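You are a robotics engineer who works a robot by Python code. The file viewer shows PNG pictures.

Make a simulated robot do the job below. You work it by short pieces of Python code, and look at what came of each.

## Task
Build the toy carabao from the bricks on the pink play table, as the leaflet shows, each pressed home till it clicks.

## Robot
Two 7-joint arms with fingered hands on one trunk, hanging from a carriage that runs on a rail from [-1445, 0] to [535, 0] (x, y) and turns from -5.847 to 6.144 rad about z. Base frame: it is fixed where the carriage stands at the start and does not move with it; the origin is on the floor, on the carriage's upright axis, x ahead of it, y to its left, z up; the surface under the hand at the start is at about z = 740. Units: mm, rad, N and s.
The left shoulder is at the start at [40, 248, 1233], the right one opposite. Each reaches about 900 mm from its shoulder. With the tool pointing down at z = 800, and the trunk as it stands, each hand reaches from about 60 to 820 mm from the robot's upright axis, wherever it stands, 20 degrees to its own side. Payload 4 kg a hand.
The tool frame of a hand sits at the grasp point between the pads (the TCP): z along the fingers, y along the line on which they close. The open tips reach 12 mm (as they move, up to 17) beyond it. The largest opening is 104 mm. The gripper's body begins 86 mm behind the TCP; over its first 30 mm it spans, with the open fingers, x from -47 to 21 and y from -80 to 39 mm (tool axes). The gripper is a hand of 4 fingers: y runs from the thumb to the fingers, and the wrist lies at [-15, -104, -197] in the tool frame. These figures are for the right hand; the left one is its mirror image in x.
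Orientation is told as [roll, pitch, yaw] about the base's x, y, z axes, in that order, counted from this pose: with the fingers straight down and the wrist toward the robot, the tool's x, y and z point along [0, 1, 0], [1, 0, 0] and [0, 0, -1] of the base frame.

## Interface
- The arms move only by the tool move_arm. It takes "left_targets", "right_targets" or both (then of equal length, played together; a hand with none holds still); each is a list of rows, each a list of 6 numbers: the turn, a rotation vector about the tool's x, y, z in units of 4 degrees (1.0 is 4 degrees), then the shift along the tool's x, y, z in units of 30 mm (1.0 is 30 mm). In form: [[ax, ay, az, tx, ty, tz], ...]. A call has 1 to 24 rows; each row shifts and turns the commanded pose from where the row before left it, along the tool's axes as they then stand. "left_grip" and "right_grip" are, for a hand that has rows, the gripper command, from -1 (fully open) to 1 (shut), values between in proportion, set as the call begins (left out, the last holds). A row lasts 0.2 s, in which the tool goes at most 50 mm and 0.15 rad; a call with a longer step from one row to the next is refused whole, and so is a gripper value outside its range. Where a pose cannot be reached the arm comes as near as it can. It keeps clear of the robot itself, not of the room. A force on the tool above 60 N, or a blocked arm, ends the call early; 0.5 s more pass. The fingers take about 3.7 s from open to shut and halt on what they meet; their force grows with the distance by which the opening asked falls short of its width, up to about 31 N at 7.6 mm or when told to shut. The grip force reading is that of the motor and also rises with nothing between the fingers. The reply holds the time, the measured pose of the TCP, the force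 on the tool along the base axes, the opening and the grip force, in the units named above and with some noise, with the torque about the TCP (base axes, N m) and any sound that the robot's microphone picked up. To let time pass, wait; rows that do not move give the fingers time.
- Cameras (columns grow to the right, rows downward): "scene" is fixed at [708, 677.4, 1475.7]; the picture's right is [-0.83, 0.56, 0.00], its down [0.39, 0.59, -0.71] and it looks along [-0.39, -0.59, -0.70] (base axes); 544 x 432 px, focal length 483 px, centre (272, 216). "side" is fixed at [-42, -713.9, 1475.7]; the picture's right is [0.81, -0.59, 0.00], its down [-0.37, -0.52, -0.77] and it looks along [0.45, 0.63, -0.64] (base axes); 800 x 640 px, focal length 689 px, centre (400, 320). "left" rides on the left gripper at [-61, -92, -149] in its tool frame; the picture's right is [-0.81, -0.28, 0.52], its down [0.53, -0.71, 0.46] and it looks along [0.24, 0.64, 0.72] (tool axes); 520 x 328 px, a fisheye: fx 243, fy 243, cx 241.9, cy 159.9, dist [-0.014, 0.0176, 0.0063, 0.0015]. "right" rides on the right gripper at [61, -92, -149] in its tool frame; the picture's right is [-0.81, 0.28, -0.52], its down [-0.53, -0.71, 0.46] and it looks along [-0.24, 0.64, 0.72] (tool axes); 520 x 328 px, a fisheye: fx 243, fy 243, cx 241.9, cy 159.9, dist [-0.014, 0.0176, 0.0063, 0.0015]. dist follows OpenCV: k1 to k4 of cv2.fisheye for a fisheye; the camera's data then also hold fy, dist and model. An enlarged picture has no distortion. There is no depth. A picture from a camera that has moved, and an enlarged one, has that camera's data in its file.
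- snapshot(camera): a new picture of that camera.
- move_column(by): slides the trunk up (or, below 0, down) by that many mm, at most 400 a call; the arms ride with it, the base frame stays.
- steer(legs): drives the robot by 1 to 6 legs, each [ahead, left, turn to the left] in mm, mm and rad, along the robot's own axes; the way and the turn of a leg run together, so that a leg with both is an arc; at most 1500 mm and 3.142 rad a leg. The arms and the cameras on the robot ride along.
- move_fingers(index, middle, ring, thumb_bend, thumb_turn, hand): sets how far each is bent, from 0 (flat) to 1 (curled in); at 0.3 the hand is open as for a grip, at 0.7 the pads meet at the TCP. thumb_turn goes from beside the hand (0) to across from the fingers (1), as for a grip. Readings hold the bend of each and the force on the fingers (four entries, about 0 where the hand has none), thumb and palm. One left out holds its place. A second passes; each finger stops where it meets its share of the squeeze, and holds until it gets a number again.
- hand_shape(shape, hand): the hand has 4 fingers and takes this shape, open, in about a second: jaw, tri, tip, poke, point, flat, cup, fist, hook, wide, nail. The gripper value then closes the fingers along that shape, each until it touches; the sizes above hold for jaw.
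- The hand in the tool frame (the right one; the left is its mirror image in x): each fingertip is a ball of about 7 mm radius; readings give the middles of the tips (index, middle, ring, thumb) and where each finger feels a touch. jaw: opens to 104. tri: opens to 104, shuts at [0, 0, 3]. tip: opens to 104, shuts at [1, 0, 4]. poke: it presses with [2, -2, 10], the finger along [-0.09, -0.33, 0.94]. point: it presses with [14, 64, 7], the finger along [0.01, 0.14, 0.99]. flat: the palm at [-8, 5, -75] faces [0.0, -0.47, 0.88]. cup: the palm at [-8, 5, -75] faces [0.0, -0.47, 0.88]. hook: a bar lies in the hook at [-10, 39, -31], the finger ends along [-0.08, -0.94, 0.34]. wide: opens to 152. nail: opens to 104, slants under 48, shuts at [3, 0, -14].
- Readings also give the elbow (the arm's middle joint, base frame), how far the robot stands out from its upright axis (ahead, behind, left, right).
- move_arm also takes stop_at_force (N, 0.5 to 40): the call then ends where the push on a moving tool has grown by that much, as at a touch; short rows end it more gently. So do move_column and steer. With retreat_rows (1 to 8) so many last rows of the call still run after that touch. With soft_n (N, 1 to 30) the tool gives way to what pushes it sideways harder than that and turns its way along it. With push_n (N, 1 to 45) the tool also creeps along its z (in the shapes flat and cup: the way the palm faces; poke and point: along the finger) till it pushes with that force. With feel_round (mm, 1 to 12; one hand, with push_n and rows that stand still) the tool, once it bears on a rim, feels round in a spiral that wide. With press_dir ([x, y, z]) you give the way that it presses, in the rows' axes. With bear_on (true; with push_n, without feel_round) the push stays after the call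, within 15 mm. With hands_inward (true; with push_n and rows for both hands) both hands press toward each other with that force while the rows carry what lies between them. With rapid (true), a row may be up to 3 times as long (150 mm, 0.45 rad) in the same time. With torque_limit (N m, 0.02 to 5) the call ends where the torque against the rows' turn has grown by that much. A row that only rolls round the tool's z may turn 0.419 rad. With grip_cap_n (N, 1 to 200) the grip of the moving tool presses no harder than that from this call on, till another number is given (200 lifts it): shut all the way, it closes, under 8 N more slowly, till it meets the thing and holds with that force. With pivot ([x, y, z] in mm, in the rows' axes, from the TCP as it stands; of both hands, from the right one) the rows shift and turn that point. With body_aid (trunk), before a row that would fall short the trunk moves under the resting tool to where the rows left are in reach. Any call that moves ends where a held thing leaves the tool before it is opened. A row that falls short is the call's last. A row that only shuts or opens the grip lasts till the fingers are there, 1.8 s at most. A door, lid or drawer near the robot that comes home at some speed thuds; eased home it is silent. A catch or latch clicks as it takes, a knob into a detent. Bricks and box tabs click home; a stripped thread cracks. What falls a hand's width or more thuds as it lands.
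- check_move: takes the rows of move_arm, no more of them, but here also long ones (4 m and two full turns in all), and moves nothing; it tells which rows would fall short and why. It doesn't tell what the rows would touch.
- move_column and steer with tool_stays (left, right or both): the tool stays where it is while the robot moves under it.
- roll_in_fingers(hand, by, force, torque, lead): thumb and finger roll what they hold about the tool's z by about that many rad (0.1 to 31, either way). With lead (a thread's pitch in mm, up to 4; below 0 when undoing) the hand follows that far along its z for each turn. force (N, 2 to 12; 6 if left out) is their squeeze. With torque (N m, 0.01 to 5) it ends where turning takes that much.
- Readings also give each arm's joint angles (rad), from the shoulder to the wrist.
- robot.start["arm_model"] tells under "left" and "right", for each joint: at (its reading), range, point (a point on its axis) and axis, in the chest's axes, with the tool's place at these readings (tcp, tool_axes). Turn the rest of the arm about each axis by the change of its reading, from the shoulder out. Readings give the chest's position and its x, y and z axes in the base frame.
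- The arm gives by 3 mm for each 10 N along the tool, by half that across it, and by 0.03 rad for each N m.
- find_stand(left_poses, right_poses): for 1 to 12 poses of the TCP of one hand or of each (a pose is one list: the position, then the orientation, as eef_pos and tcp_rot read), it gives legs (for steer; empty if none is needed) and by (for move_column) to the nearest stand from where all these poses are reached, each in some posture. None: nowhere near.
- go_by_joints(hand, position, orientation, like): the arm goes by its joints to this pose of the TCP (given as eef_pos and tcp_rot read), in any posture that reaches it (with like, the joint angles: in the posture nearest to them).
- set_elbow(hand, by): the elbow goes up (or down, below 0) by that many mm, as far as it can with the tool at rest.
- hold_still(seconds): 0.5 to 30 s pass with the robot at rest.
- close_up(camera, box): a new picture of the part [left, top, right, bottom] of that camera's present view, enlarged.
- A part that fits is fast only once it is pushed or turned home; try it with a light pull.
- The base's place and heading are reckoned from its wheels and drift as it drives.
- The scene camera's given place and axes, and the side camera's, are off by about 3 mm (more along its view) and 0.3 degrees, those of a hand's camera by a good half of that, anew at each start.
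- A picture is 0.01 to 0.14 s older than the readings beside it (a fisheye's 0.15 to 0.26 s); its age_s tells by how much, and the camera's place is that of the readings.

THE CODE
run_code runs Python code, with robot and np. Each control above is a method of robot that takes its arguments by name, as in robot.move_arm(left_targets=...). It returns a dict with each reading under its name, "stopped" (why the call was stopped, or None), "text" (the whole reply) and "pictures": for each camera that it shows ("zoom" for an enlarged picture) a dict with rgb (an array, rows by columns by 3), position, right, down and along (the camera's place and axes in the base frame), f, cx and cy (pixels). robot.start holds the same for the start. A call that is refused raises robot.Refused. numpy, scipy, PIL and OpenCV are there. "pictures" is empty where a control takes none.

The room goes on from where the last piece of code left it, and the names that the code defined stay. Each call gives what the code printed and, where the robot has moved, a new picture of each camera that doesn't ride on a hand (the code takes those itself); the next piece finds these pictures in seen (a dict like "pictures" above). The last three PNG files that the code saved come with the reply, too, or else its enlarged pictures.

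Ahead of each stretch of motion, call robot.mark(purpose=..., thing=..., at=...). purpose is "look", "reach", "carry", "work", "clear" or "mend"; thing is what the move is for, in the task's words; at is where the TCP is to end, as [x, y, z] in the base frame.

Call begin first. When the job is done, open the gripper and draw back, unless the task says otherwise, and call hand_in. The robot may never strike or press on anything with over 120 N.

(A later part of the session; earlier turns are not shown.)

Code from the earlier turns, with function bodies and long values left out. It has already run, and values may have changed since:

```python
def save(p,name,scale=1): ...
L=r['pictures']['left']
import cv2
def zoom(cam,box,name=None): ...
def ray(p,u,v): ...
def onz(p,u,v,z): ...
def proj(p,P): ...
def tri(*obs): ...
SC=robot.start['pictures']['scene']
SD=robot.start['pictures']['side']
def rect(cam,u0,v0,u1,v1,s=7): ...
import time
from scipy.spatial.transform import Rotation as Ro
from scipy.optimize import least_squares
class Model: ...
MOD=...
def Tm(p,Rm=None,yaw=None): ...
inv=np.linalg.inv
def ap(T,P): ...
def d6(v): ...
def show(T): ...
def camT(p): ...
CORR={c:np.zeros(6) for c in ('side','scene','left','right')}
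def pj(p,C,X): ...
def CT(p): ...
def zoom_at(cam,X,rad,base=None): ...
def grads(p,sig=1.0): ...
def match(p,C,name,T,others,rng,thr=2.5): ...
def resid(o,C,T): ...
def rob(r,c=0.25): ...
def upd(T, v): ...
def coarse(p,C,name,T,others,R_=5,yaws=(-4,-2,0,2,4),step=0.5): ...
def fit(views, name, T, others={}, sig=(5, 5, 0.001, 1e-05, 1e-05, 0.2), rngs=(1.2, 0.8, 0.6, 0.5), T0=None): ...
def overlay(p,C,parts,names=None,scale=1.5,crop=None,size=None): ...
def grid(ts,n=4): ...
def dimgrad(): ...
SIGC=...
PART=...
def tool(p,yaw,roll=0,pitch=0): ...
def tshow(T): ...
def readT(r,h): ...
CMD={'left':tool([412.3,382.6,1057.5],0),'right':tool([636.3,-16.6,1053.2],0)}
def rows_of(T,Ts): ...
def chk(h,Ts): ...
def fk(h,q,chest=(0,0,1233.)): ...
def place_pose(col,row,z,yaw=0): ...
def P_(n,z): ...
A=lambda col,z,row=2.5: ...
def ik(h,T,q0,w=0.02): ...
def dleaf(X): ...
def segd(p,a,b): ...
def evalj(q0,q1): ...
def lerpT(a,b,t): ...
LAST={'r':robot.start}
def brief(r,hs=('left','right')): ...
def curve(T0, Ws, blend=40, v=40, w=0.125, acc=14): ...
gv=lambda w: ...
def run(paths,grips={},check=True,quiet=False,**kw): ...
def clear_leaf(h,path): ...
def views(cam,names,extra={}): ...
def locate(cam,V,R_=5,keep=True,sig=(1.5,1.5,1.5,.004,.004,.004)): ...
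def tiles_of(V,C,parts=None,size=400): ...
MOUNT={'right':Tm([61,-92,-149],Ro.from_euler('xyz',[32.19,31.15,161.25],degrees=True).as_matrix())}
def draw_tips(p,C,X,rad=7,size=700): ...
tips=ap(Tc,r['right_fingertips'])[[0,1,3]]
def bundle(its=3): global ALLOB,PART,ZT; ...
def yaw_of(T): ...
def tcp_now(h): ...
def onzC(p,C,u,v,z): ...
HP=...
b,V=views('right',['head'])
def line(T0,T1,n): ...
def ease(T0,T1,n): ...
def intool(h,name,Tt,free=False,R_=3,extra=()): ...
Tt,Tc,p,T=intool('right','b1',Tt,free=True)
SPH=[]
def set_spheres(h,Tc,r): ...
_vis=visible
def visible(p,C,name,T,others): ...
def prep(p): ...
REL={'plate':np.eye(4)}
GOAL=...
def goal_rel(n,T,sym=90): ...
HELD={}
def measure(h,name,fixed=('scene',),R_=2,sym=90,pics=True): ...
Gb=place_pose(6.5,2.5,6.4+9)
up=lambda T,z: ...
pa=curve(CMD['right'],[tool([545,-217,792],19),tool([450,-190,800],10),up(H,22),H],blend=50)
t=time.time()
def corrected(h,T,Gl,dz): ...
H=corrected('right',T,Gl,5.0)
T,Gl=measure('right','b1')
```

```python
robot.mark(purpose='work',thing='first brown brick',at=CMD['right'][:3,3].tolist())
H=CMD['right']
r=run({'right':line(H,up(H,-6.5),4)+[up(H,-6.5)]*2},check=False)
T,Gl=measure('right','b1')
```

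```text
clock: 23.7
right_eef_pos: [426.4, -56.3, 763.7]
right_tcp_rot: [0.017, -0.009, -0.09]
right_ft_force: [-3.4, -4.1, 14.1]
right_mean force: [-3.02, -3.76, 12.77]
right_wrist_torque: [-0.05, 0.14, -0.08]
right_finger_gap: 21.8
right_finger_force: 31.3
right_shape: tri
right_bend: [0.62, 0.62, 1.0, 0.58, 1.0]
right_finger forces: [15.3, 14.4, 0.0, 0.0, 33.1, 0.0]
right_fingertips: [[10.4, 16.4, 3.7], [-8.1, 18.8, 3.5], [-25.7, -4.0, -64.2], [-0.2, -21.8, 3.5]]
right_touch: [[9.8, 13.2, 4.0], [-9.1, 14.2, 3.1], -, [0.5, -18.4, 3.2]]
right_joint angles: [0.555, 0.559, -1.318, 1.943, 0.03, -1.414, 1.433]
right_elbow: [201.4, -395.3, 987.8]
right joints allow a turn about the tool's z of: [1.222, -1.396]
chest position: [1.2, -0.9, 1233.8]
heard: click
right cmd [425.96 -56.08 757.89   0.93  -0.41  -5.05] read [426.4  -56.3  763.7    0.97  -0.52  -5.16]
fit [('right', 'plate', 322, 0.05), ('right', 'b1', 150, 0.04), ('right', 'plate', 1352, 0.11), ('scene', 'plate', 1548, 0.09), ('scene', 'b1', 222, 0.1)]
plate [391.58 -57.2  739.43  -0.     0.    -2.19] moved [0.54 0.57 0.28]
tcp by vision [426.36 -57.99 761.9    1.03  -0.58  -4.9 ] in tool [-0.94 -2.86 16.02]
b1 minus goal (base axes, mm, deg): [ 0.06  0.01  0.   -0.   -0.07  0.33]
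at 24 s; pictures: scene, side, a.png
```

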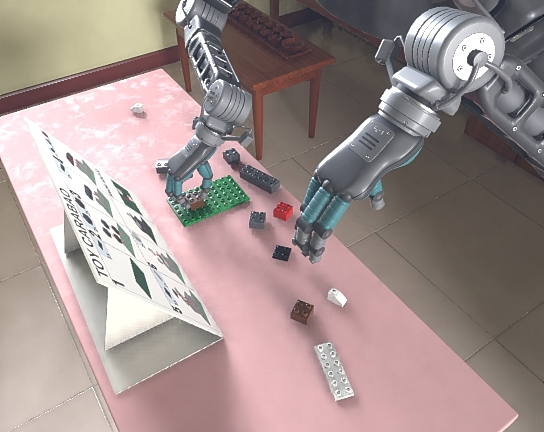

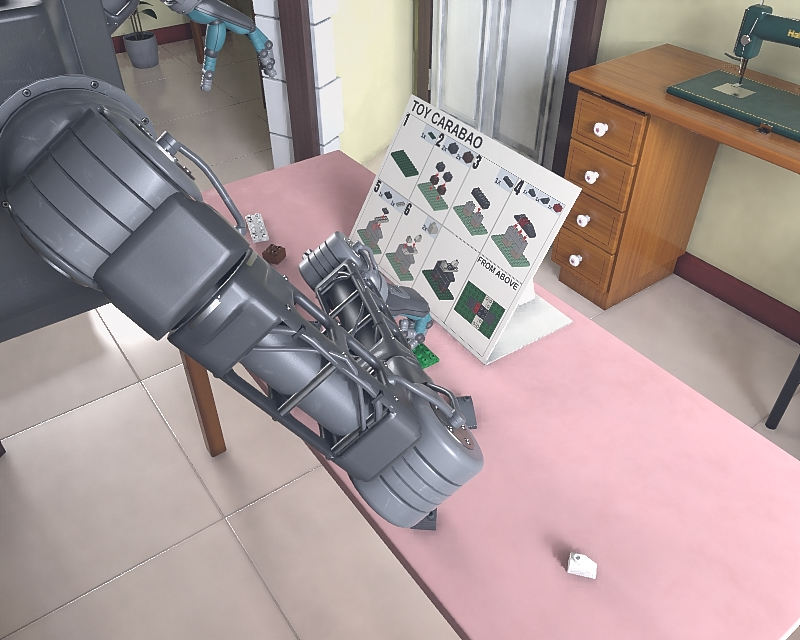

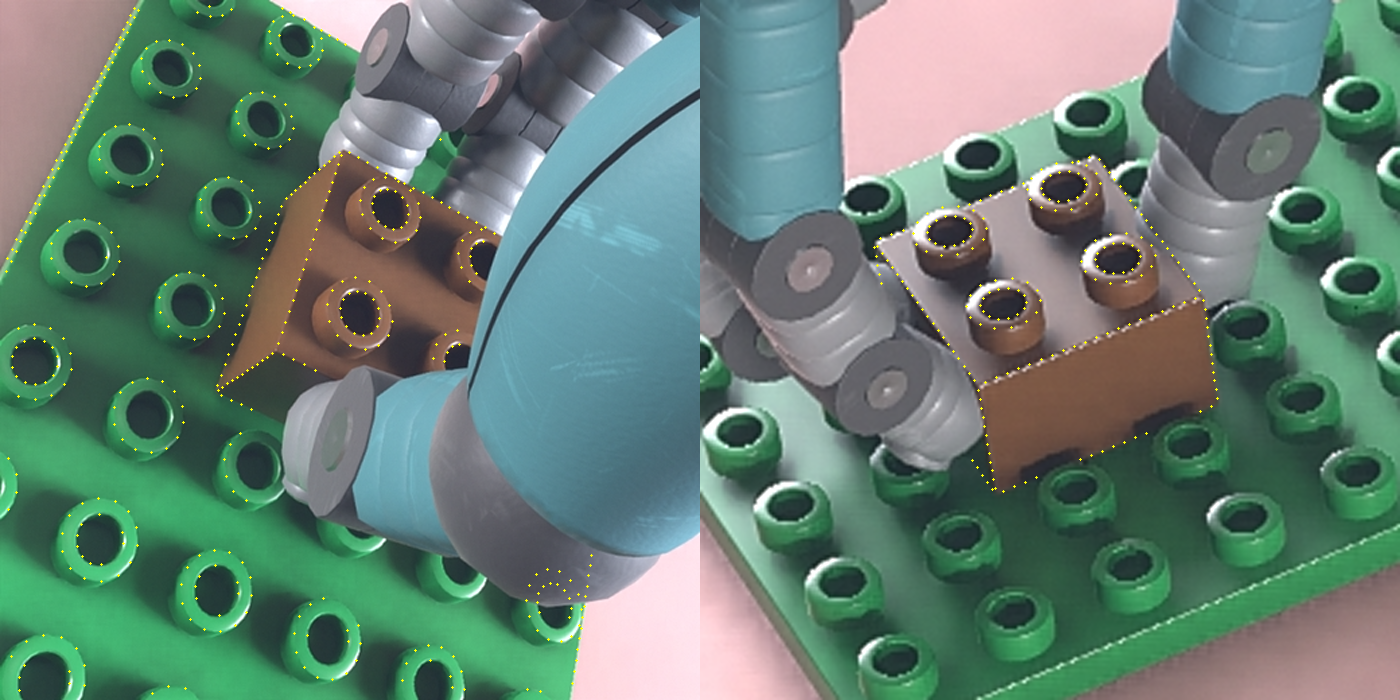

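```python
def home(name,T,sym=90):
    REL[name]=goal_rel(name,T,sym); PART[name]=PART['plate']@REL[name]
def release_path(h,Ws,hold=2,k=2.4,**kw):
    fz=LAST['r'].get(h+'_mean force',LAST['r'][h+'_ft_force'])[2]; U=up(CMD[h],max(0,fz/k))
    return [U]*(1+hold)+curve(U,Ws(U),**kw)
home('b1',T)
W=tool([285,-225,810],-3)
pa=release_path('right',lambda U:[up(U,48),W],blend=28)
robot.mark(purpose='clear',thing='first brown brick',at=W[:3,3].tolist())
r=run({'right':pa},{'right':gv(54)},quiet=True)
robot.mark(purpose='reach',thing='second brown brick',at=P_('b2',758).tolist())
r=robot.hand_shape(shape='tri',hand='left')
W=tool(P_('b2',792),yaw_of(PART['b2'])-90); pa=curve(CMD['left'],[up(W,40),W])+[W]; print(len(pa),clear_leaf('left',pa))
r=run({'left':pa},{'left':gv(54)})
Tc,b=tcp_now('left'); print('cam tcp',tshow(Tc)); save(b,'l.png',2)
tips=ap(Tc,r['left_fingertips'])[[0,1,3]]
pf2=zoom_at('left',tips[:2].mean(0),25,b); pt2=zoom_at('left',tips[2],20,b); ps2=zoom_at('scene',tips.mean(0),40,SC)
save(np.hstack([draw_tips(pf2,CT(pf2),tips),draw_tips(pt2,CT(pt2),tips)]),'b.png'); save(draw_tips(ps2,CT(ps2),tips,size=1000),'c.png')
```

```text
right hand would fall short: row 13 (row 13: joint 4 at its end (1 is at the shoulder); short by 7.0 mm and 0.0 rad; the last pose is in reach with the trunk moved by 50.0 mm; with body_aid the robot looks for a place from which the rows are in reach)
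right fingertips at the last pose, as now bent (base frame): [[302.0, -216.0, 806.0], [303.0, -235.0, 807.0], [279.0, -250.0, 875.0], [263.0, -225.0, 807.0]]
Traceback (most recent call last):
  File "code31", line 11, in <module>
    r=run({'right':pa},{'right':gv(54)},quiet=True)
  File "code16", line 32, in run
    if 'every row is in reach' not in c['text']: print(c['text']); raise Exception('not in reach')
                                                                   ^^^^^^^^^^^^^^^^^^^^^^^^^^^^^^^
Exception: not in reach
at 24 s; pictures: scene, side
```

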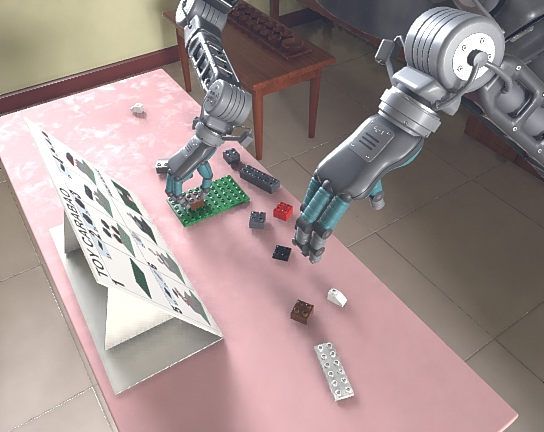

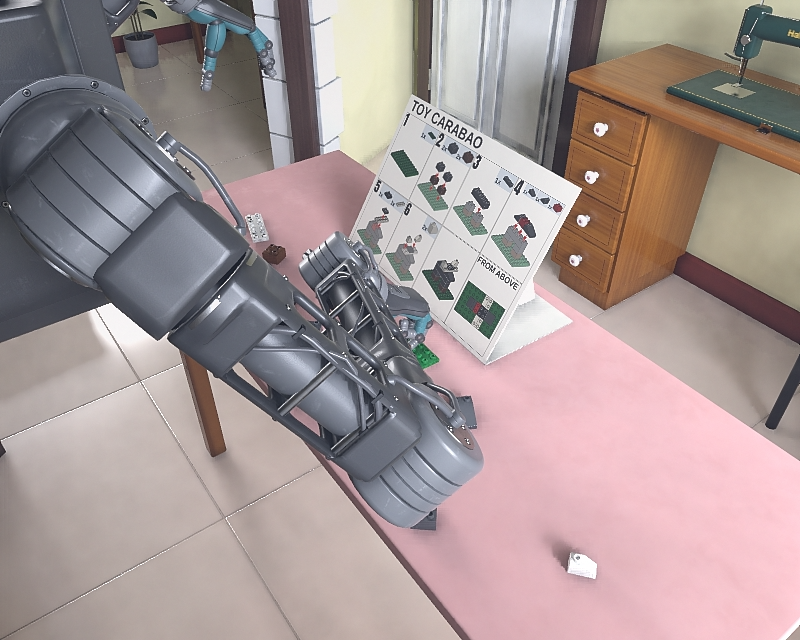

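```python
chk('right',[up(CMD['right'],45),tool([320,-225,805],-3),tool(P_('g2',792),-3),tool(P_('g2',758),-3),tool(P_('g2',795),-3),tool(A(6.5,810),-3),tool(A(6.5,785),-3),tool([320,-225,825],17),tool(P_('body',792),17.7),tool(P_('body',758),17.7),tool(P_('body',820),25),tool(A(4.5,815),88),tool([330,-260,830],20),tool(P_('rump',790),-40),tool(P_('rump',755),-40),tool(P_('rump',790),-35),tool([340,-170,850],30),tool(A(2.5,830),88)]);
```

```text
every row is in reach
right fingertips at the last pose, as now bent (base frame): [[350.0, -39.0, 826.0], [369.0, -37.0, 827.0], [384.0, -61.0, 895.0], [360.0, -78.0, 827.0]]
at 24 s; pictures: scene, side
```

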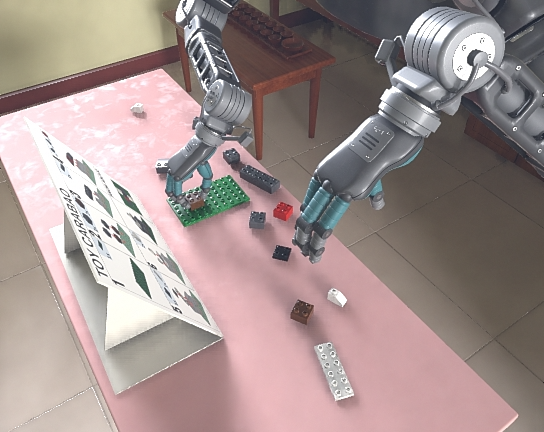

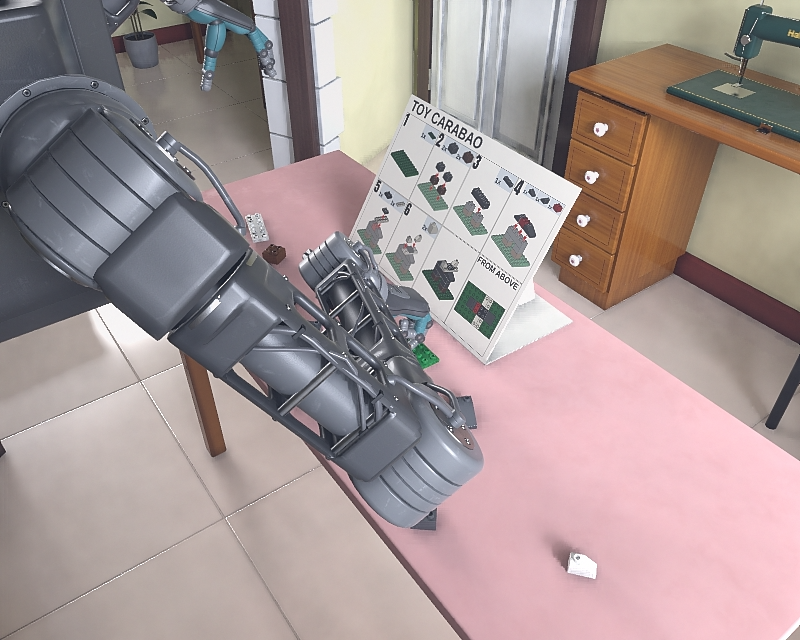

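```python
W=tool([315,-220,803],-3)
pa=release_path('right',lambda U:[up(U,48),W],blend=28)
robot.mark(purpose='clear',thing='first brown brick',at=W[:3,3].tolist())
r=run({'right':pa},{'right':gv(54)},quiet=True)
robot.mark(purpose='reach',thing='second brown brick',at=P_('b2',758).tolist())
r=robot.hand_shape(shape='tri',hand='left')
W=tool(P_('b2',792),yaw_of(PART['b2'])-90); pa=curve(CMD['left'],[up(W,40),W])+[W]; print(len(pa),clear_leaf('left',pa))
r=run({'left':pa},{'left':gv(54)})
Tc,b=tcp_now('left'); print('cam tcp',tshow(Tc)); save(b,'l.png',2)
tips=ap(Tc,r['left_fingertips'])[[0,1,3]]
pf2=zoom_at('left',tips[:2].mean(0),25,b); pt2=zoom_at('left',tips[2],20,b); ps2=zoom_at('scene',tips.mean(0),40,SC)
save(np.hstack([draw_tips(pf2,CT(pf2),tips),draw_tips(pt2,CT(pt2),tips)]),'b.png'); save(draw_tips(ps2,CT(ps2),tips,size=1000),'c.png')
```

```text
14 100.10629301917557
clock: 30.5
left_eef_pos: [395.0, 298.7, 793.2]
left_tcp_rot: [0.003, 0.001, -1.04]
left_ft_force: [-0.4, -0.3, -0.4]
left_wrist_torque: [0.0, -0.01, -0.01]
left_finger_gap: 53.2
left_finger_force: 0.1
left_shape: tri
left_bend: [0.49, 0.49, 0.95, 0.5, 1.0]
left_finger forces: [0.0, 0.0, 0.0, 0.0, 0.1, 0.1]
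left_fingertips: [[-9.1, 33.6, 3.5], [9.9, 33.6, 3.7], [25.5, -7.1, -55.5], [0.0, -35.1, 3.5]]
left_joint angles: [-0.258, 0.756, 0.005, 1.977, 1.199, -1.166, -0.857]
left_elbow: [9.8, 469.6, 995.9]
left joints allow a turn about the tool's z of: [2.967, -1.92]
chest position: [-0.5, 0.2, 1232.3]
left cmd [394.83 300.37 792.     0.     0.   -59.66] read [395.   298.7  793.2    0.17   0.06 -59.59]
cam tcp [395.4  298.72 793.72   0.24   0.08 -59.6 ]
at 31 s; pictures: scene, side, l.png, b.png, c.png
```

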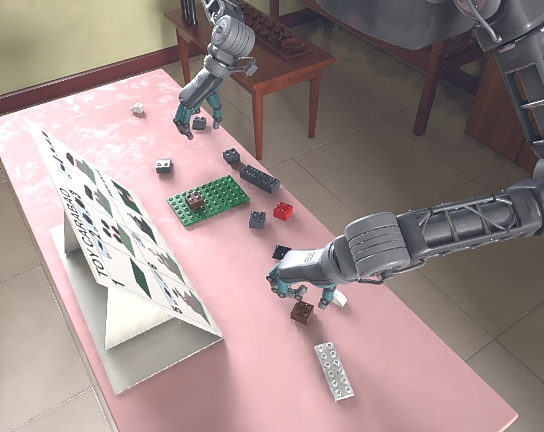

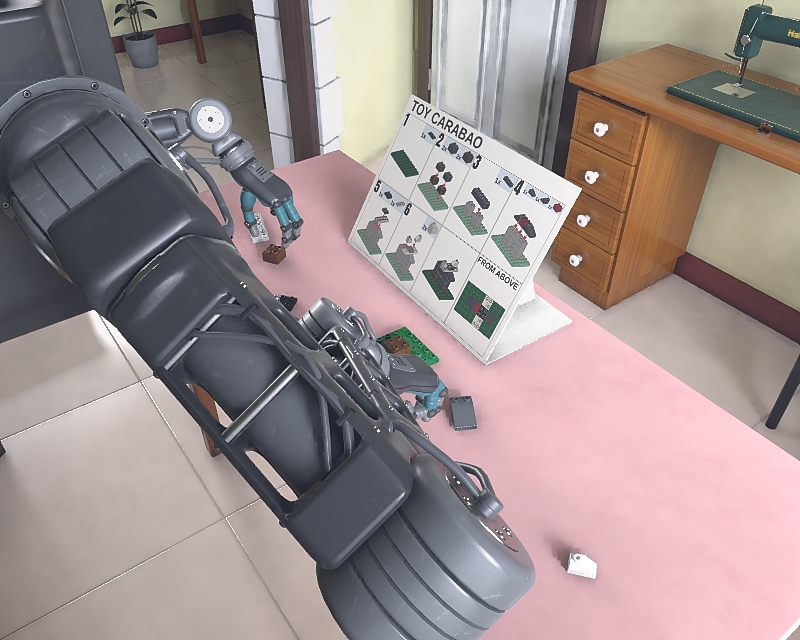

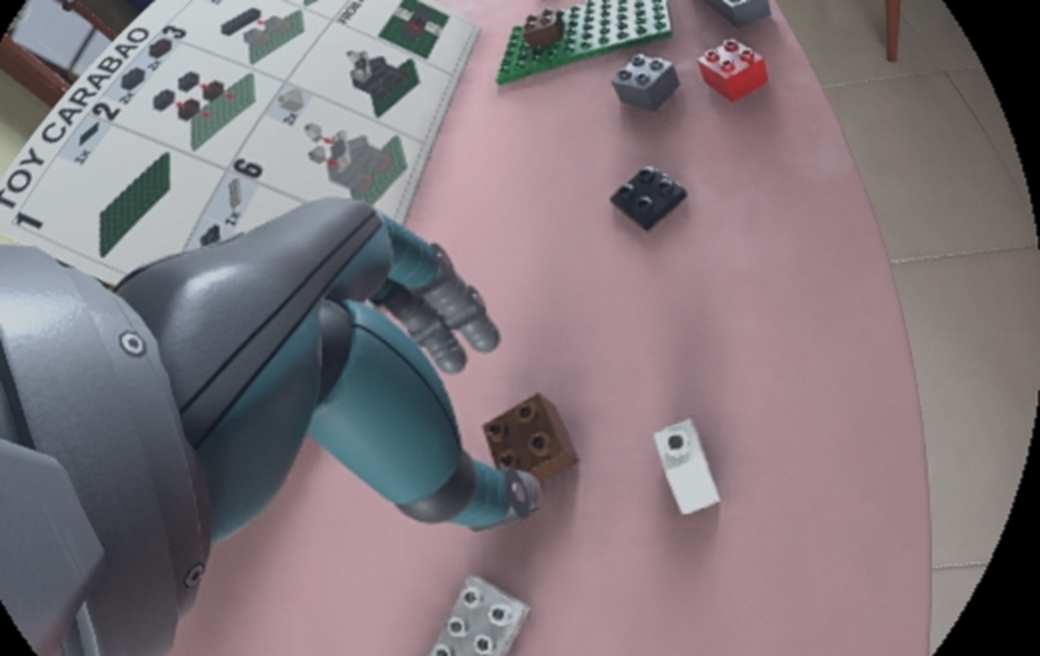

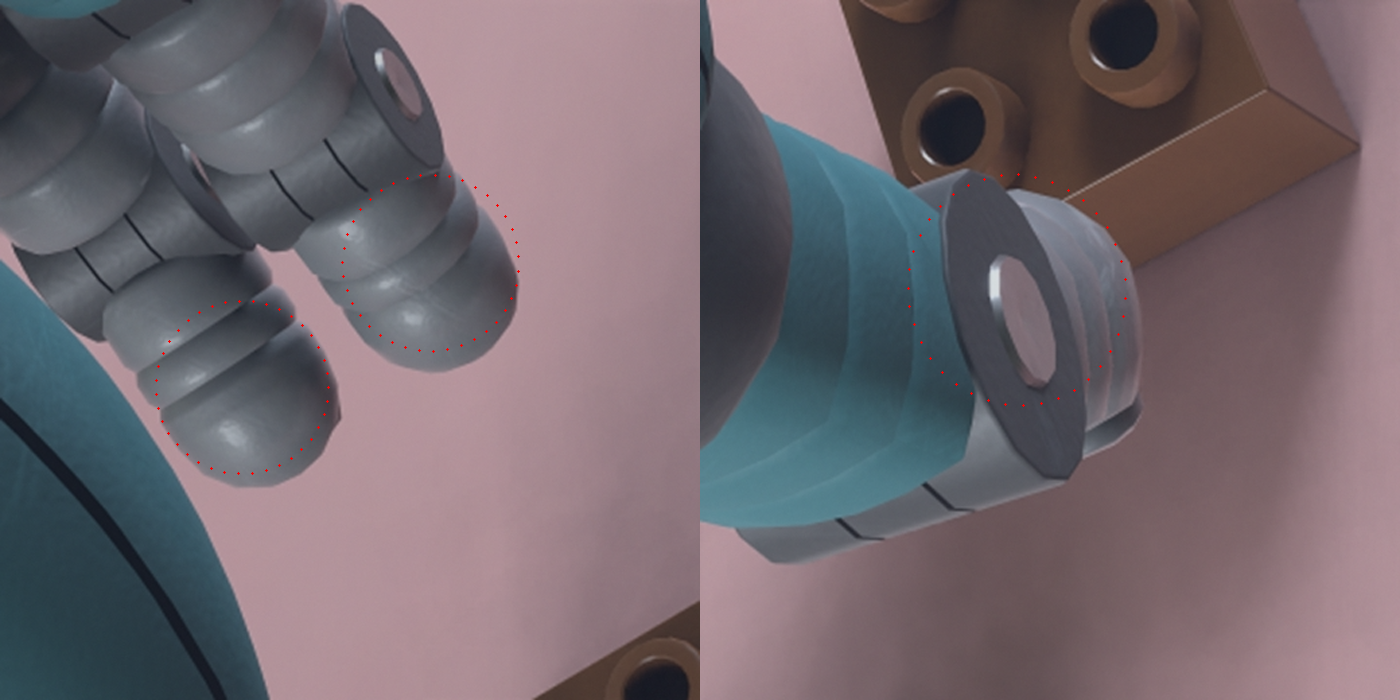

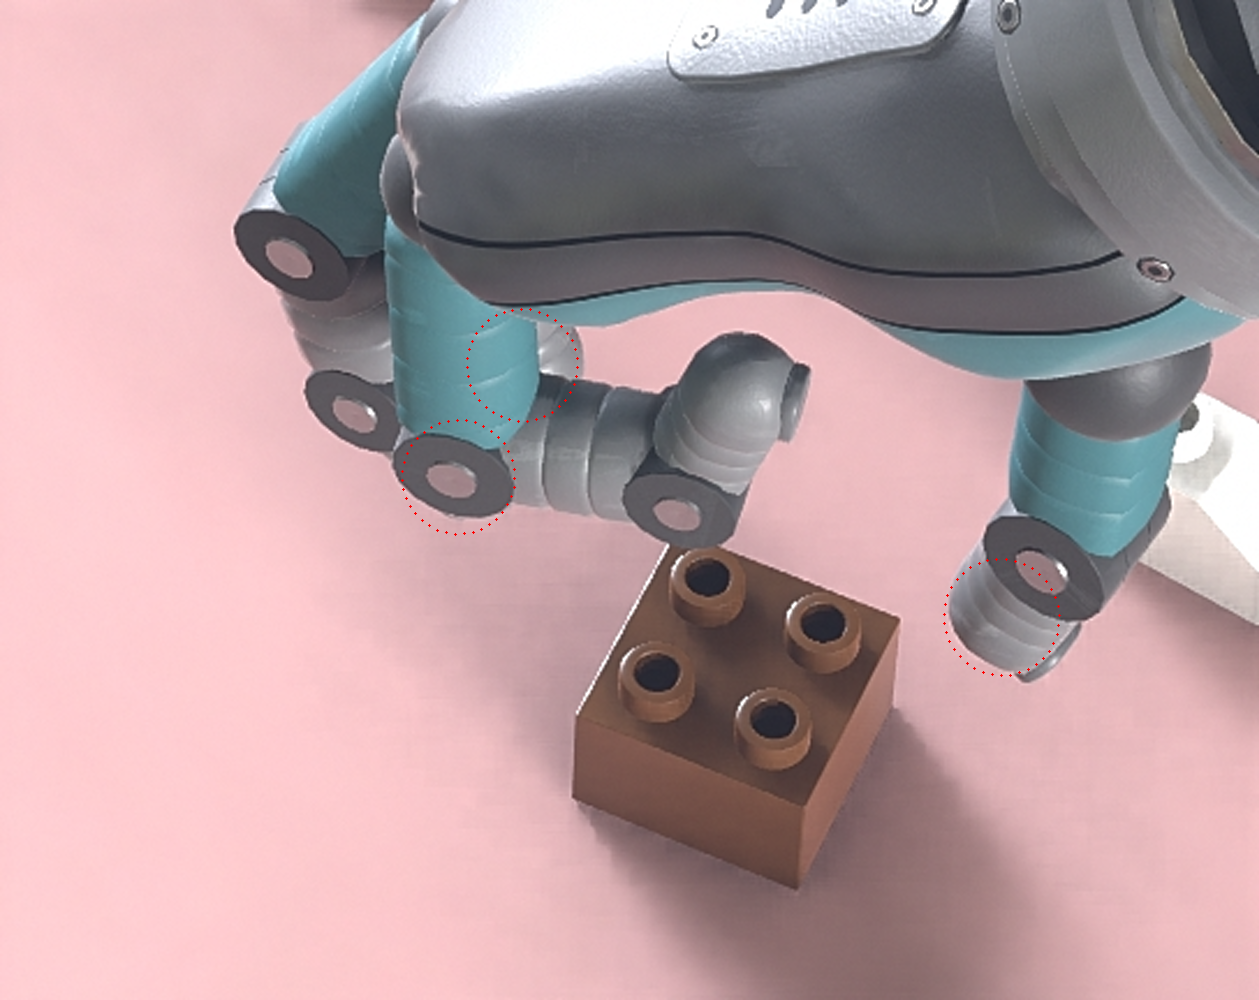

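```python
b,V=views('left',['b2','h2','blk','g1','red']); C=locate('left',V,R_=4)
C_start=camT(L)@d6(CORR['left']); tl=[(pf2,tips[0],[2,20],.35),(pf2,tips[1],[4,13],.35),(pt2,tips[2],[11,16],.8)]
tq=[pj(p,CT(p),X)+np.array(d)*520/700 for p,X,d,s in tl]
def lg(T): return np.r_[T[:3,3],Ro.from_matrix(T[:3,:3]).as_rotvec()]
sn=np.array([1,1,1,.003,.003,.003])
def f(x):
    D=d6(x*SIGC['left']); return np.concatenate([x,lg(inv(camT(L)@D)@C_start)/sn,lg(inv(camT(b)@D)@C)/sn]+[(pj(p,camT(p)@D,X)-q)*190/p['f']/s for (p,X,d,s),q in zip(tl,tq)])
s=least_squares(f,np.zeros(6)); print(s.fun); CORR['left']=s.x*SIGC['left']
def sight(h,name):
    # the part's pose on the table as the hand's camera sees it, put into the commanded frame
    Tc,b=tcp_now(h); set_spheres(h,Tc,LAST['r']); T=PART[name]
    p=prep(zoom_at(h,ap(T,[0,0,8]),np.hypot(MOD[name].nx,MOD[name].ny)*8+12,b)); C=CT(p)
    T=coarse(p,C,name,T,{},5); T,info=fit([(p,C)],name,T,{},sig=(3,3,1.0,.003,.003,.1),rngs=(1.5,1.2,.8,.6,.5))
    Tt=inv(Tc)@T; print(name,'seen',show(T),'map',show(PART[name]),'in tool',Tt[:3,3],info)
    ok=info[0][1]>.55*info[0][2] and info[0][3]<.16
    save(overlay(p,C,{name:T}),'a.png'); return Tm(T[:3,3]+CMD[h][:3,3]-Tc[:3,3],yaw=yaw_of(T)),Tt,ok
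Tq,Tt,ok=sight('left','b2'); assert ok
G=tool(Tq[:3,3]+[0,0,18.3],yaw_of(Tq)-90)
r=run({'left':ease(CMD['left'],G,4)})
Tq,Tt,ok=sight('left','b2')
```

```text
left shot offset [ 2.75 -1.57  2.03] [ 0.05 -0.02 -0.12] [('b2', 236, 0.076), ('h2', 154, 0.086), ('blk', 217, 0.099), ('g1', 242, 0.103), ('red', 234, 0.103)]
[ 0.89  0.34 -1.1  -0.32  0.9   0.16 -0.3   0.96 -1.07 -0.36  0.89  0.33  2.46 -0.61  0.96 -0.05  0.76 -0.39  0.25 -0.97 -0.37  0.52 -0.77  0.79]
b2 seen [397.09 301.61 740.98   0.02   0.04  30.51] map [394.83 300.37 739.43   0.     0.    30.34] in tool [ 2.7  -1.56 52.76] [('left', 232, 241, 0.058)]
clock: 31.8
left_eef_pos: [395.5, 302.1, 758.5]
left_tcp_rot: [0.003, -0.001, -1.04]
left_ft_force: [0.1, -0.5, 0.2]
left_wrist_torque: [-0.03, -0.01, 0.0]
left_finger_gap: 53.2
left_finger_force: 0.0
left_shape: tri
left_bend: [0.49, 0.49, 0.95, 0.5, 1.0]
left_finger forces: [0.0, 0.1, 0.0, 0.0, 0.0, 0.0]
left_fingertips: [[-9.1, 33.6, 3.5], [9.9, 33.6, 3.7], [25.5, -7.1, -55.5], [0.0, -35.1, 3.5]]
left_joint angles: [-0.246, 0.726, -0.038, 1.887, 1.19, -1.114, -0.932]
left_elbow: [9.3, 461.5, 990.4]
left joints allow a turn about the tool's z of: [2.793, -1.745]
chest position: [-0.5, 0.1, 1232.3]
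left cmd [396.52 303.26 757.56   0.     0.   -59.49] read [395.5  302.1  758.5    0.17  -0.06 -59.59]
b2 seen [396.5  301.79 738.95   0.05   0.05  30.52] map [394.83 300.37 739.43   0.     0.    30.34] in tool [-1.02 -0.51 18.12] [('left', 228, 240, 0.064)]
at 32 s; pictures: scene, side, a.png
```

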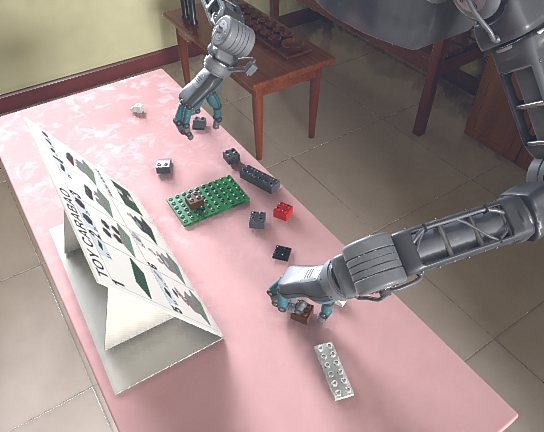

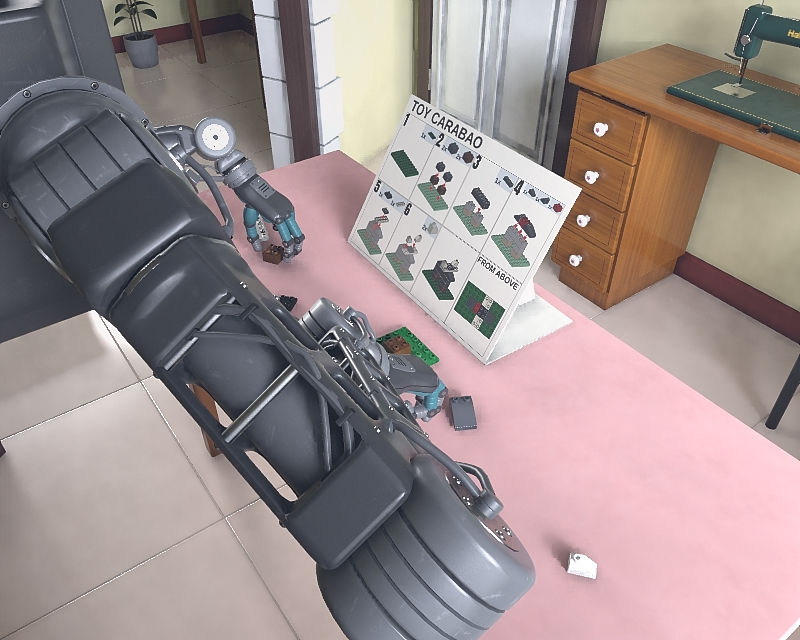

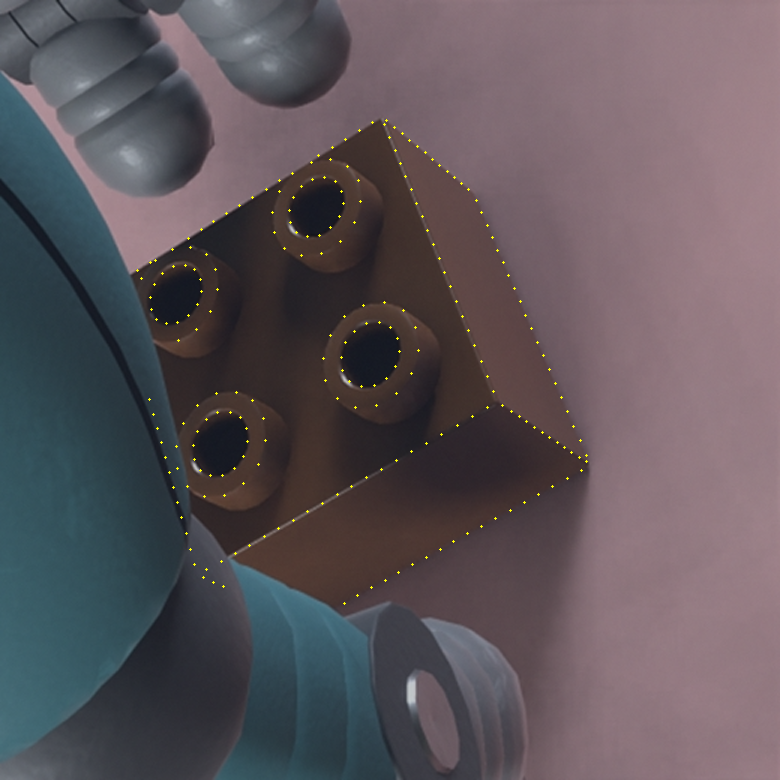

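```python
def replate(cs=('scene',)):
    SPH.clear(); vs=[(q,CT(q)) for q in [prep(zoom_at(c,PART['plate'][:3,3]+[0,0,20],75,{'scene':SC,'side':SD}[c])) for c in cs]]
    oth={n:PART[n] for n in REL}; Pl=coarse(*vs[0],'plate',PART['plate'],oth,4,yaws=(-2,-1,0,1,2)); Pl,info=fit(vs,'plate',Pl,oth,rngs=(.8,.5))
    print('plate',show(Pl),info); PART.update({n:Pl@R_ for n,R_ in REL.items()})
def grip(h,name,Tt,**kw):
    r=run({h:[CMD[h]]},{h:1.0},check=False,quiet=True,**kw); print('gap',r[h+'_finger_gap'],r[h+'_finger forces'],r[h+'_fingertips'],r.get(h+'_touch'),r[h+'_ft_force'])
    Tc,b=tcp_now(h); set_spheres(h,Tc,r); T=Tc@Tt; p=prep(zoom_at(h,ap(T,[0,0,8]),np.hypot(MOD[name].nx,MOD[name].ny)*8+12,b)); C=CT(p)
    T=coarse(p,C,name,T,{},4); T,info=fit([(p,C)],name,T,{},sig=(3,3,2,.05,.05,.1),rngs=(1.5,1.2,.8,.6,.5))
    HELD[h]=inv(Tc)@T; print(name,'in tool',HELD[h][:3,3],'world',show(T),info); save(overlay(p,C,{name:T}),'g.png')
    return info[0][1]>.55*info[0][2] and info[0][3]<.16
replate()
assert grip('left','b2',Tt)
H=place_pose(2.5,2.5,6.4+9)@inv(HELD['left']); print(tshow(H))
pa=curve(CMD['left'],[up(CMD['left'],45),up(H,32),H],blend=40)+[H]*2; print(len(pa),clear_leaf('left',pa))
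robot.mark(purpose='carry',thing='second brown brick',at=up(H,-9)[:3,3].tolist())
r=run({'left':pa})
save(np.hstack([robot.snapshot(camera=c)['pictures'][c]['rgb'] for c in('left','right')]),'b.png',1.6)
```

```text
plate [391.52 -57.02 739.43  -0.     0.    -2.12] [('scene', 1921, 1970, 0.092)]
gap 21.5 [15.6, 13.7, 0.0, 0.0, 29.5, 0.1] [[-7.2, 19.2, 4.1], [9.9, 18.6, 2.7], [24.6, -7.5, -61.4], [-0.6, -20.9, 2.7]] [[-7.7, 14.7, 3.7], [10.5, 15.3, 3.8], None, [-0.1, -17.0, 2.5]] [0.4, -0.3, 1.3]
b2 in tool [ 0.14 -1.94 17.39] world [396.37 303.28 741.36   1.32   0.12  30.95] [('left', 174, 187, 0.078)]
[359.25 -57.35 772.26   0.23  -1.35 -92.59]
16 85.31163057337862
clock: 37.1
left_eef_pos: [359.4, -56.4, 772.2]
left_tcp_rot: [0.0, -0.026, -1.613]
left_ft_force: [-0.1, 0.5, 0.1]
left_mean force: [0.08, 0.1, -0.31]
left_wrist_torque: [0.04, 0.02, -0.03]
left_finger_gap: 21.5
left_finger_force: 31.2
left_shape: tri
left_bend: [0.61, 0.61, 1.0, 0.58, 1.0]
left_finger forces: [15.8, 14.1, 0.0, 0.0, 29.8, 0.0]
left_fingertips: [[-7.8, 18.4, 3.1], [9.9, 18.6, 2.7], [24.3, -5.5, -64.6], [0.0, -20.3, 3.1]]
left_touch: [[-7.9, 15.5, 4.2], [10.8, 14.4, 4.0], -, [0.0, -16.7, 2.6]]
left_joint angles: [0.227, 0.232, -0.78, 1.778, 0.81, -1.293, -0.815]
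left_elbow: [133.2, 303.9, 923.8]
left joints allow a turn about the tool's z of: [2.967, -1.396]
chest position: [-0.6, 0.3, 1232.7]
left cmd [359.25 -57.35 772.26   0.23  -1.35 -92.59] read [359.4  -56.4  772.2    0.    -1.49 -92.42]
at 37 s; pictures: scene, side, g.png, b.png
```

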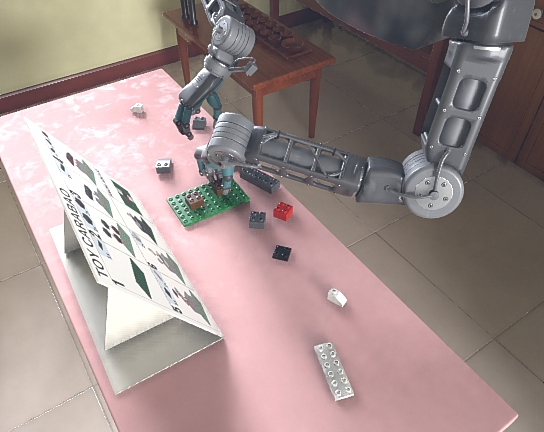

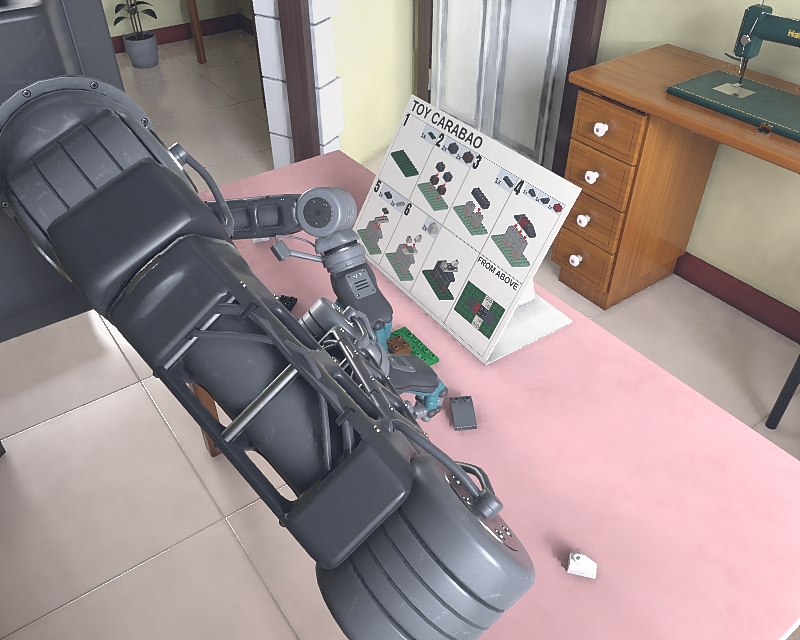

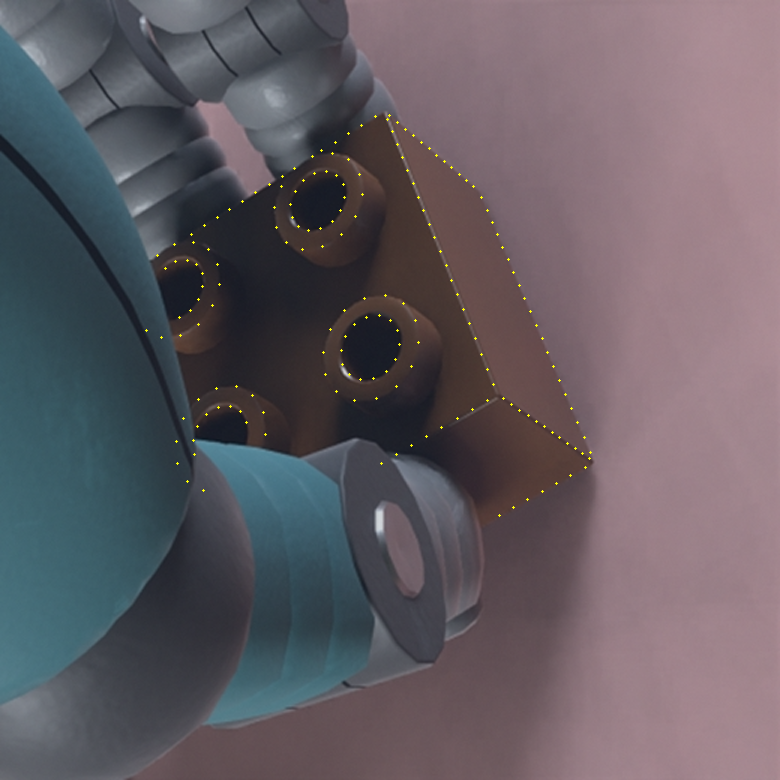

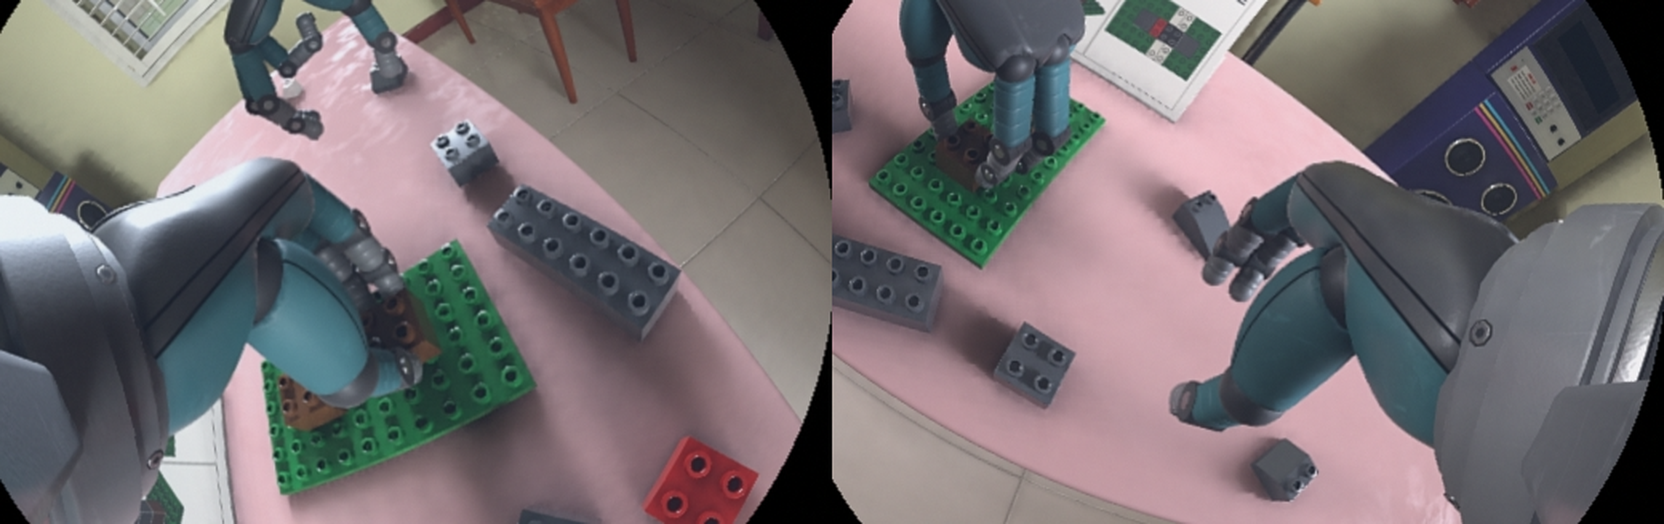

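```python
def measure(h,name,fixed=('scene',),other=False,R_=2,sym=90,pics=True):
    Tc,b=tcp_now(h); set_spheres(h,Tc,LAST['r']); T=Tc@HELD[h]; rad=np.hypot(MOD[name].nx,MOD[name].ny)*8+10
    Pl0=PART['plate']; asm=lambda Pl:{n:Pl@R_l for n,R_l in REL.items()}; mid=(ap(T,[0,0,5])+Pl0[:3,3])/2
    pfx=[prep(zoom_at(c,mid,65,{'scene':SC,'side':SD}[c])) for c in fixed]; Cf={q['cam']:CT(q) for q in pfx}
    oth=dict(asm(Pl0),**{name:T}); Pl=Pl0
    if pfx: Pl=coarse(pfx[0],CT(pfx[0]),'plate',Pl0,oth,3,yaws=(-1,0,1)); Pl,_=fit([(q,CT(q)) for q in pfx],'plate',Pl,oth,rngs=(.8,.5))
    hs=[h]+([{'left':'right','right':'left'}[h]] if other else []); near={};wide={};C1={}
    for c in hs:
        bb=b if c==h else robot.snapshot(camera=c)['pictures'][c]
        near[c]=prep(zoom_at(c,ap(T,[0,0,0]),rad+14,bb)); wide[c]=pw=prep(zoom_at(c,Pl0[:3,3]+[0,0,20],80,bb)); C0=CT(pw)
        Pc=coarse(pw,C0,'plate',Pl,oth,5,yaws=(-1,0,1)); Pc,_=fit([(pw,C0)],'plate',Pc,oth,sig=(3,3,2,.005,.005,.03),rngs=(1,.6,.5)); D=Pl@inv(Pc); C1[c]=D@C0
        if c==h:
            T1=coarse(near[c],C0,name,T,{},R_,yaws=(-2,0,2)); T1,_=fit([(near[c],C0)],name,T1,asm(Pc),sig=(2,2,1,.03,.03,.1)); T1=D@T1
    sC=np.array([2,2,2,.01,.01,.01]); sT=np.array([2,2,2,.05,.05,.05]); sP=np.array([1,1,1e-4,1e-6,1e-6,.01])*(1 if pfx else .01); x=np.zeros(12+6*len(hs))
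    un=lambda x:(dict(Cf,**{c:C1[c]@d6(x[12+6*i:18+6*i]*sC) for i,c in enumerate(hs)}),upd(T1,x[:6]*sT),upd(Pl,x[6:12]*sP))
    for rg in (1.0,.7,.5,.5):
        C,T,Pn=un(x); parts=dict(asm(Pn),**{name:T})
        ob=[match(q,C[q['cam']],n,parts[n],parts,rg) for q in list(near.values())+pfx for n in parts]+[match(q,C[q['cam']],n,parts[n],parts,rg) for q in wide.values() for n in REL]; ob=[o for o in ob if len(o['idx'])>5]
        def f(x):
            C,T,Pn=un(x)
            return np.concatenate([rob(resid(o,C[o['p']['cam']],T if o['name']==name else Pn@REL[o['name']]))*min(.5,np.sqrt(100/len(o['idx']))) for o in ob]+[x])
        x=least_squares(f,x,method='lm').x
    C,T,Pn=un(x); parts=dict(asm(Pn),**{name:T})
    print('fit',[(o['p']['cam'],o['name'],len(o['idx']),round(float(np.median(abs(resid(o,C[o['p']['cam']],parts[o['name']])))),2)) for o in ob if o['name'] in(name,'plate')])
    print('plate',show(Pn),'moved',(show(Pn)-show(Pl0))[[0,1,5]]); PART.update(parts)
    Tv=C[h]@inv(MOUNT[h]@d6(CORR[h])); HELD[h]=inv(Tv)@T; Gl=Pn@goal_rel(name,T,sym)
    err=np.r_[T[:3,3]-Gl[:3,3],np.degrees(Ro.from_matrix(T[:3,:3]@Gl[:3,:3].T).as_rotvec())]
    print('tcp by vision',tshow(Tv),'minus cmd',Tv[:3,3]-CMD[h][:3,3],'in tool',HELD[h][:3,3]); print(name,'minus goal (base axes, mm, deg):',err)
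    if pics: save(np.hstack([overlay(q,C[c],parts,size=620) for c,q in near.items()]+[overlay(q,CT(q),parts,[name],size=620,crop=(ap(T,[0,0,5]),rad+12)) for q in pfx]),'a.png')
    LAST['m']=dict(near=near,wide=wide,pfx=pfx,C=C,parts=parts,Tv=Tv,err=err)
    return T,Gl
T,Gl=measure('left','b2',other=True)
```

```text
fit [('left', 'plate', 379, 0.09), ('left', 'b2', 167, 0.09), ('right', 'plate', 666, 0.07), ('right', 'b2', 199, 0.13), ('scene', 'plate', 1539, 0.09), ('scene', 'b2', 162, 0.18), ('left', 'plate', 1058, 0.1), ('right', 'plate', 1160, 0.12)]
plate [391.51 -57.02 739.43  -0.     0.    -2.15] moved [-0.01  0.   -0.03]
tcp by vision [358.38 -59.51 770.66   0.12  -1.67 -92.57] minus cmd [-0.87 -2.16 -1.6 ] in tool [-0.09 -2.77 16.62]
b2 minus goal (base axes, mm, deg): [-1.1  -1.4   8.14 -0.47 -0.35 -0.33]
at 37 s; pictures: a.png
```

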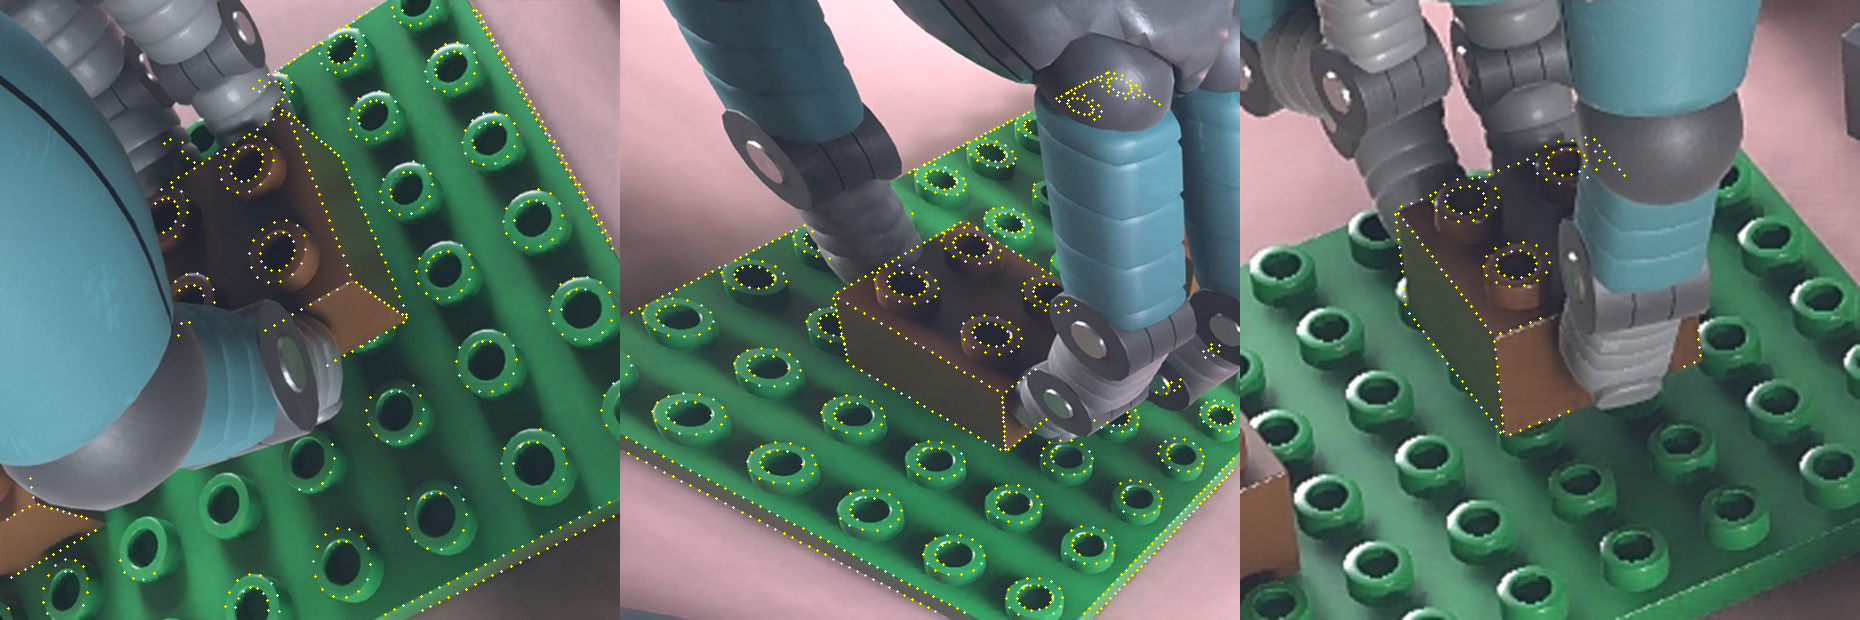

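```python
def engage(h,T,Gl,to=0.5):
    z0=T[2,3]-Gl[2,3]; H=corrected(h,T,Gl,0)
    pa=[up(H,z0-1),up(H,max(5.5,z0-2.5))]+line(up(H,5.5),up(H,to),3)+[up(H,to)]*2
    r=run({h:pa},check=False,quiet=True); print('force',r.get(h+'_mean force'),r[h+'_wrist_torque'],'heard',r.get('heard')); return r
def press(h,d,thing,n=4):
    robot.mark(purpose='work',thing=thing,at=CMD[h][:3,3].tolist()); H=CMD[h]
    r=run({h:line(H,up(H,-d),n)+[up(H,-d)]*2},check=False,quiet=True); print('force',r.get(h+'_mean force'),r[h+'_wrist_torque'],r[h+'_finger forces'],'HEARD',r.get('heard')); return r
def entered(): 
    e=LAST['m']['err']; return np.hypot(e[0],e[1])<.5 and e[2]<3.7 and abs(e[3:]).max()<1.5
engage('left',T,Gl); T,Gl=measure('left','b2',other=True)
if entered():
    press('left',7,'second brown brick'); T,Gl=measure('left','b2',other=True)
```

```text
force [-0.87, 0.61, 4.43] [0.06, -0.01, 0.02] heard None
fit [('left', 'plate', 407, 0.08), ('left', 'b2', 170, 0.09), ('right', 'plate', 663, 0.07), ('right', 'b2', 199, 0.13), ('scene', 'plate', 1545, 0.09), ('scene', 'b2', 165, 0.09), ('left', 'plate', 1043, 0.1), ('right', 'plate', 1182, 0.12)]
plate [391.61 -58.14 739.43  -0.     0.    -3.87] moved [ 0.1  -1.12 -1.72]
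tcp by vision [359.55 -58.4  765.5   -0.03  -1.06 -91.96] minus cmd [-0.92 -2.31  0.88] in tool [ 0.08 -2.84 16.37]
b2 minus goal (base axes, mm, deg): [ 0.02  0.11  3.25  0.2   0.23 -0.04]
force [-1.89, 2.98, 11.29] [0.07, -0.01, -0.02] [15.6, 14.8, 0.0, 0.0, 33.1, 0.1] HEARD click
fit [('left', 'plate', 391, 0.08), ('left', 'b2', 167, 0.09), ('right', 'plate', 658, 0.07), ('right', 'b2', 196, 0.12), ('scene', 'plate', 1510, 0.09), ('scene', 'b2', 161, 0.09), ('left', 'plate', 1064, 0.1), ('right', 'plate', 1170, 0.12)]
plate [391.97 -58.59 739.43  -0.     0.    -3.81] moved [ 0.36 -0.45  0.06]
tcp by vision [360.17 -59.41 761.65   0.03  -1.02 -91.97] minus cmd [-0.3  -3.32  4.03] in tool [-0.21 -3.28 15.74]
b2 minus goal (base axes, mm, deg): [0.03 0.05 0.03 0.03 0.03 0.11]
at 40 s; pictures: scene, side, a.png
```

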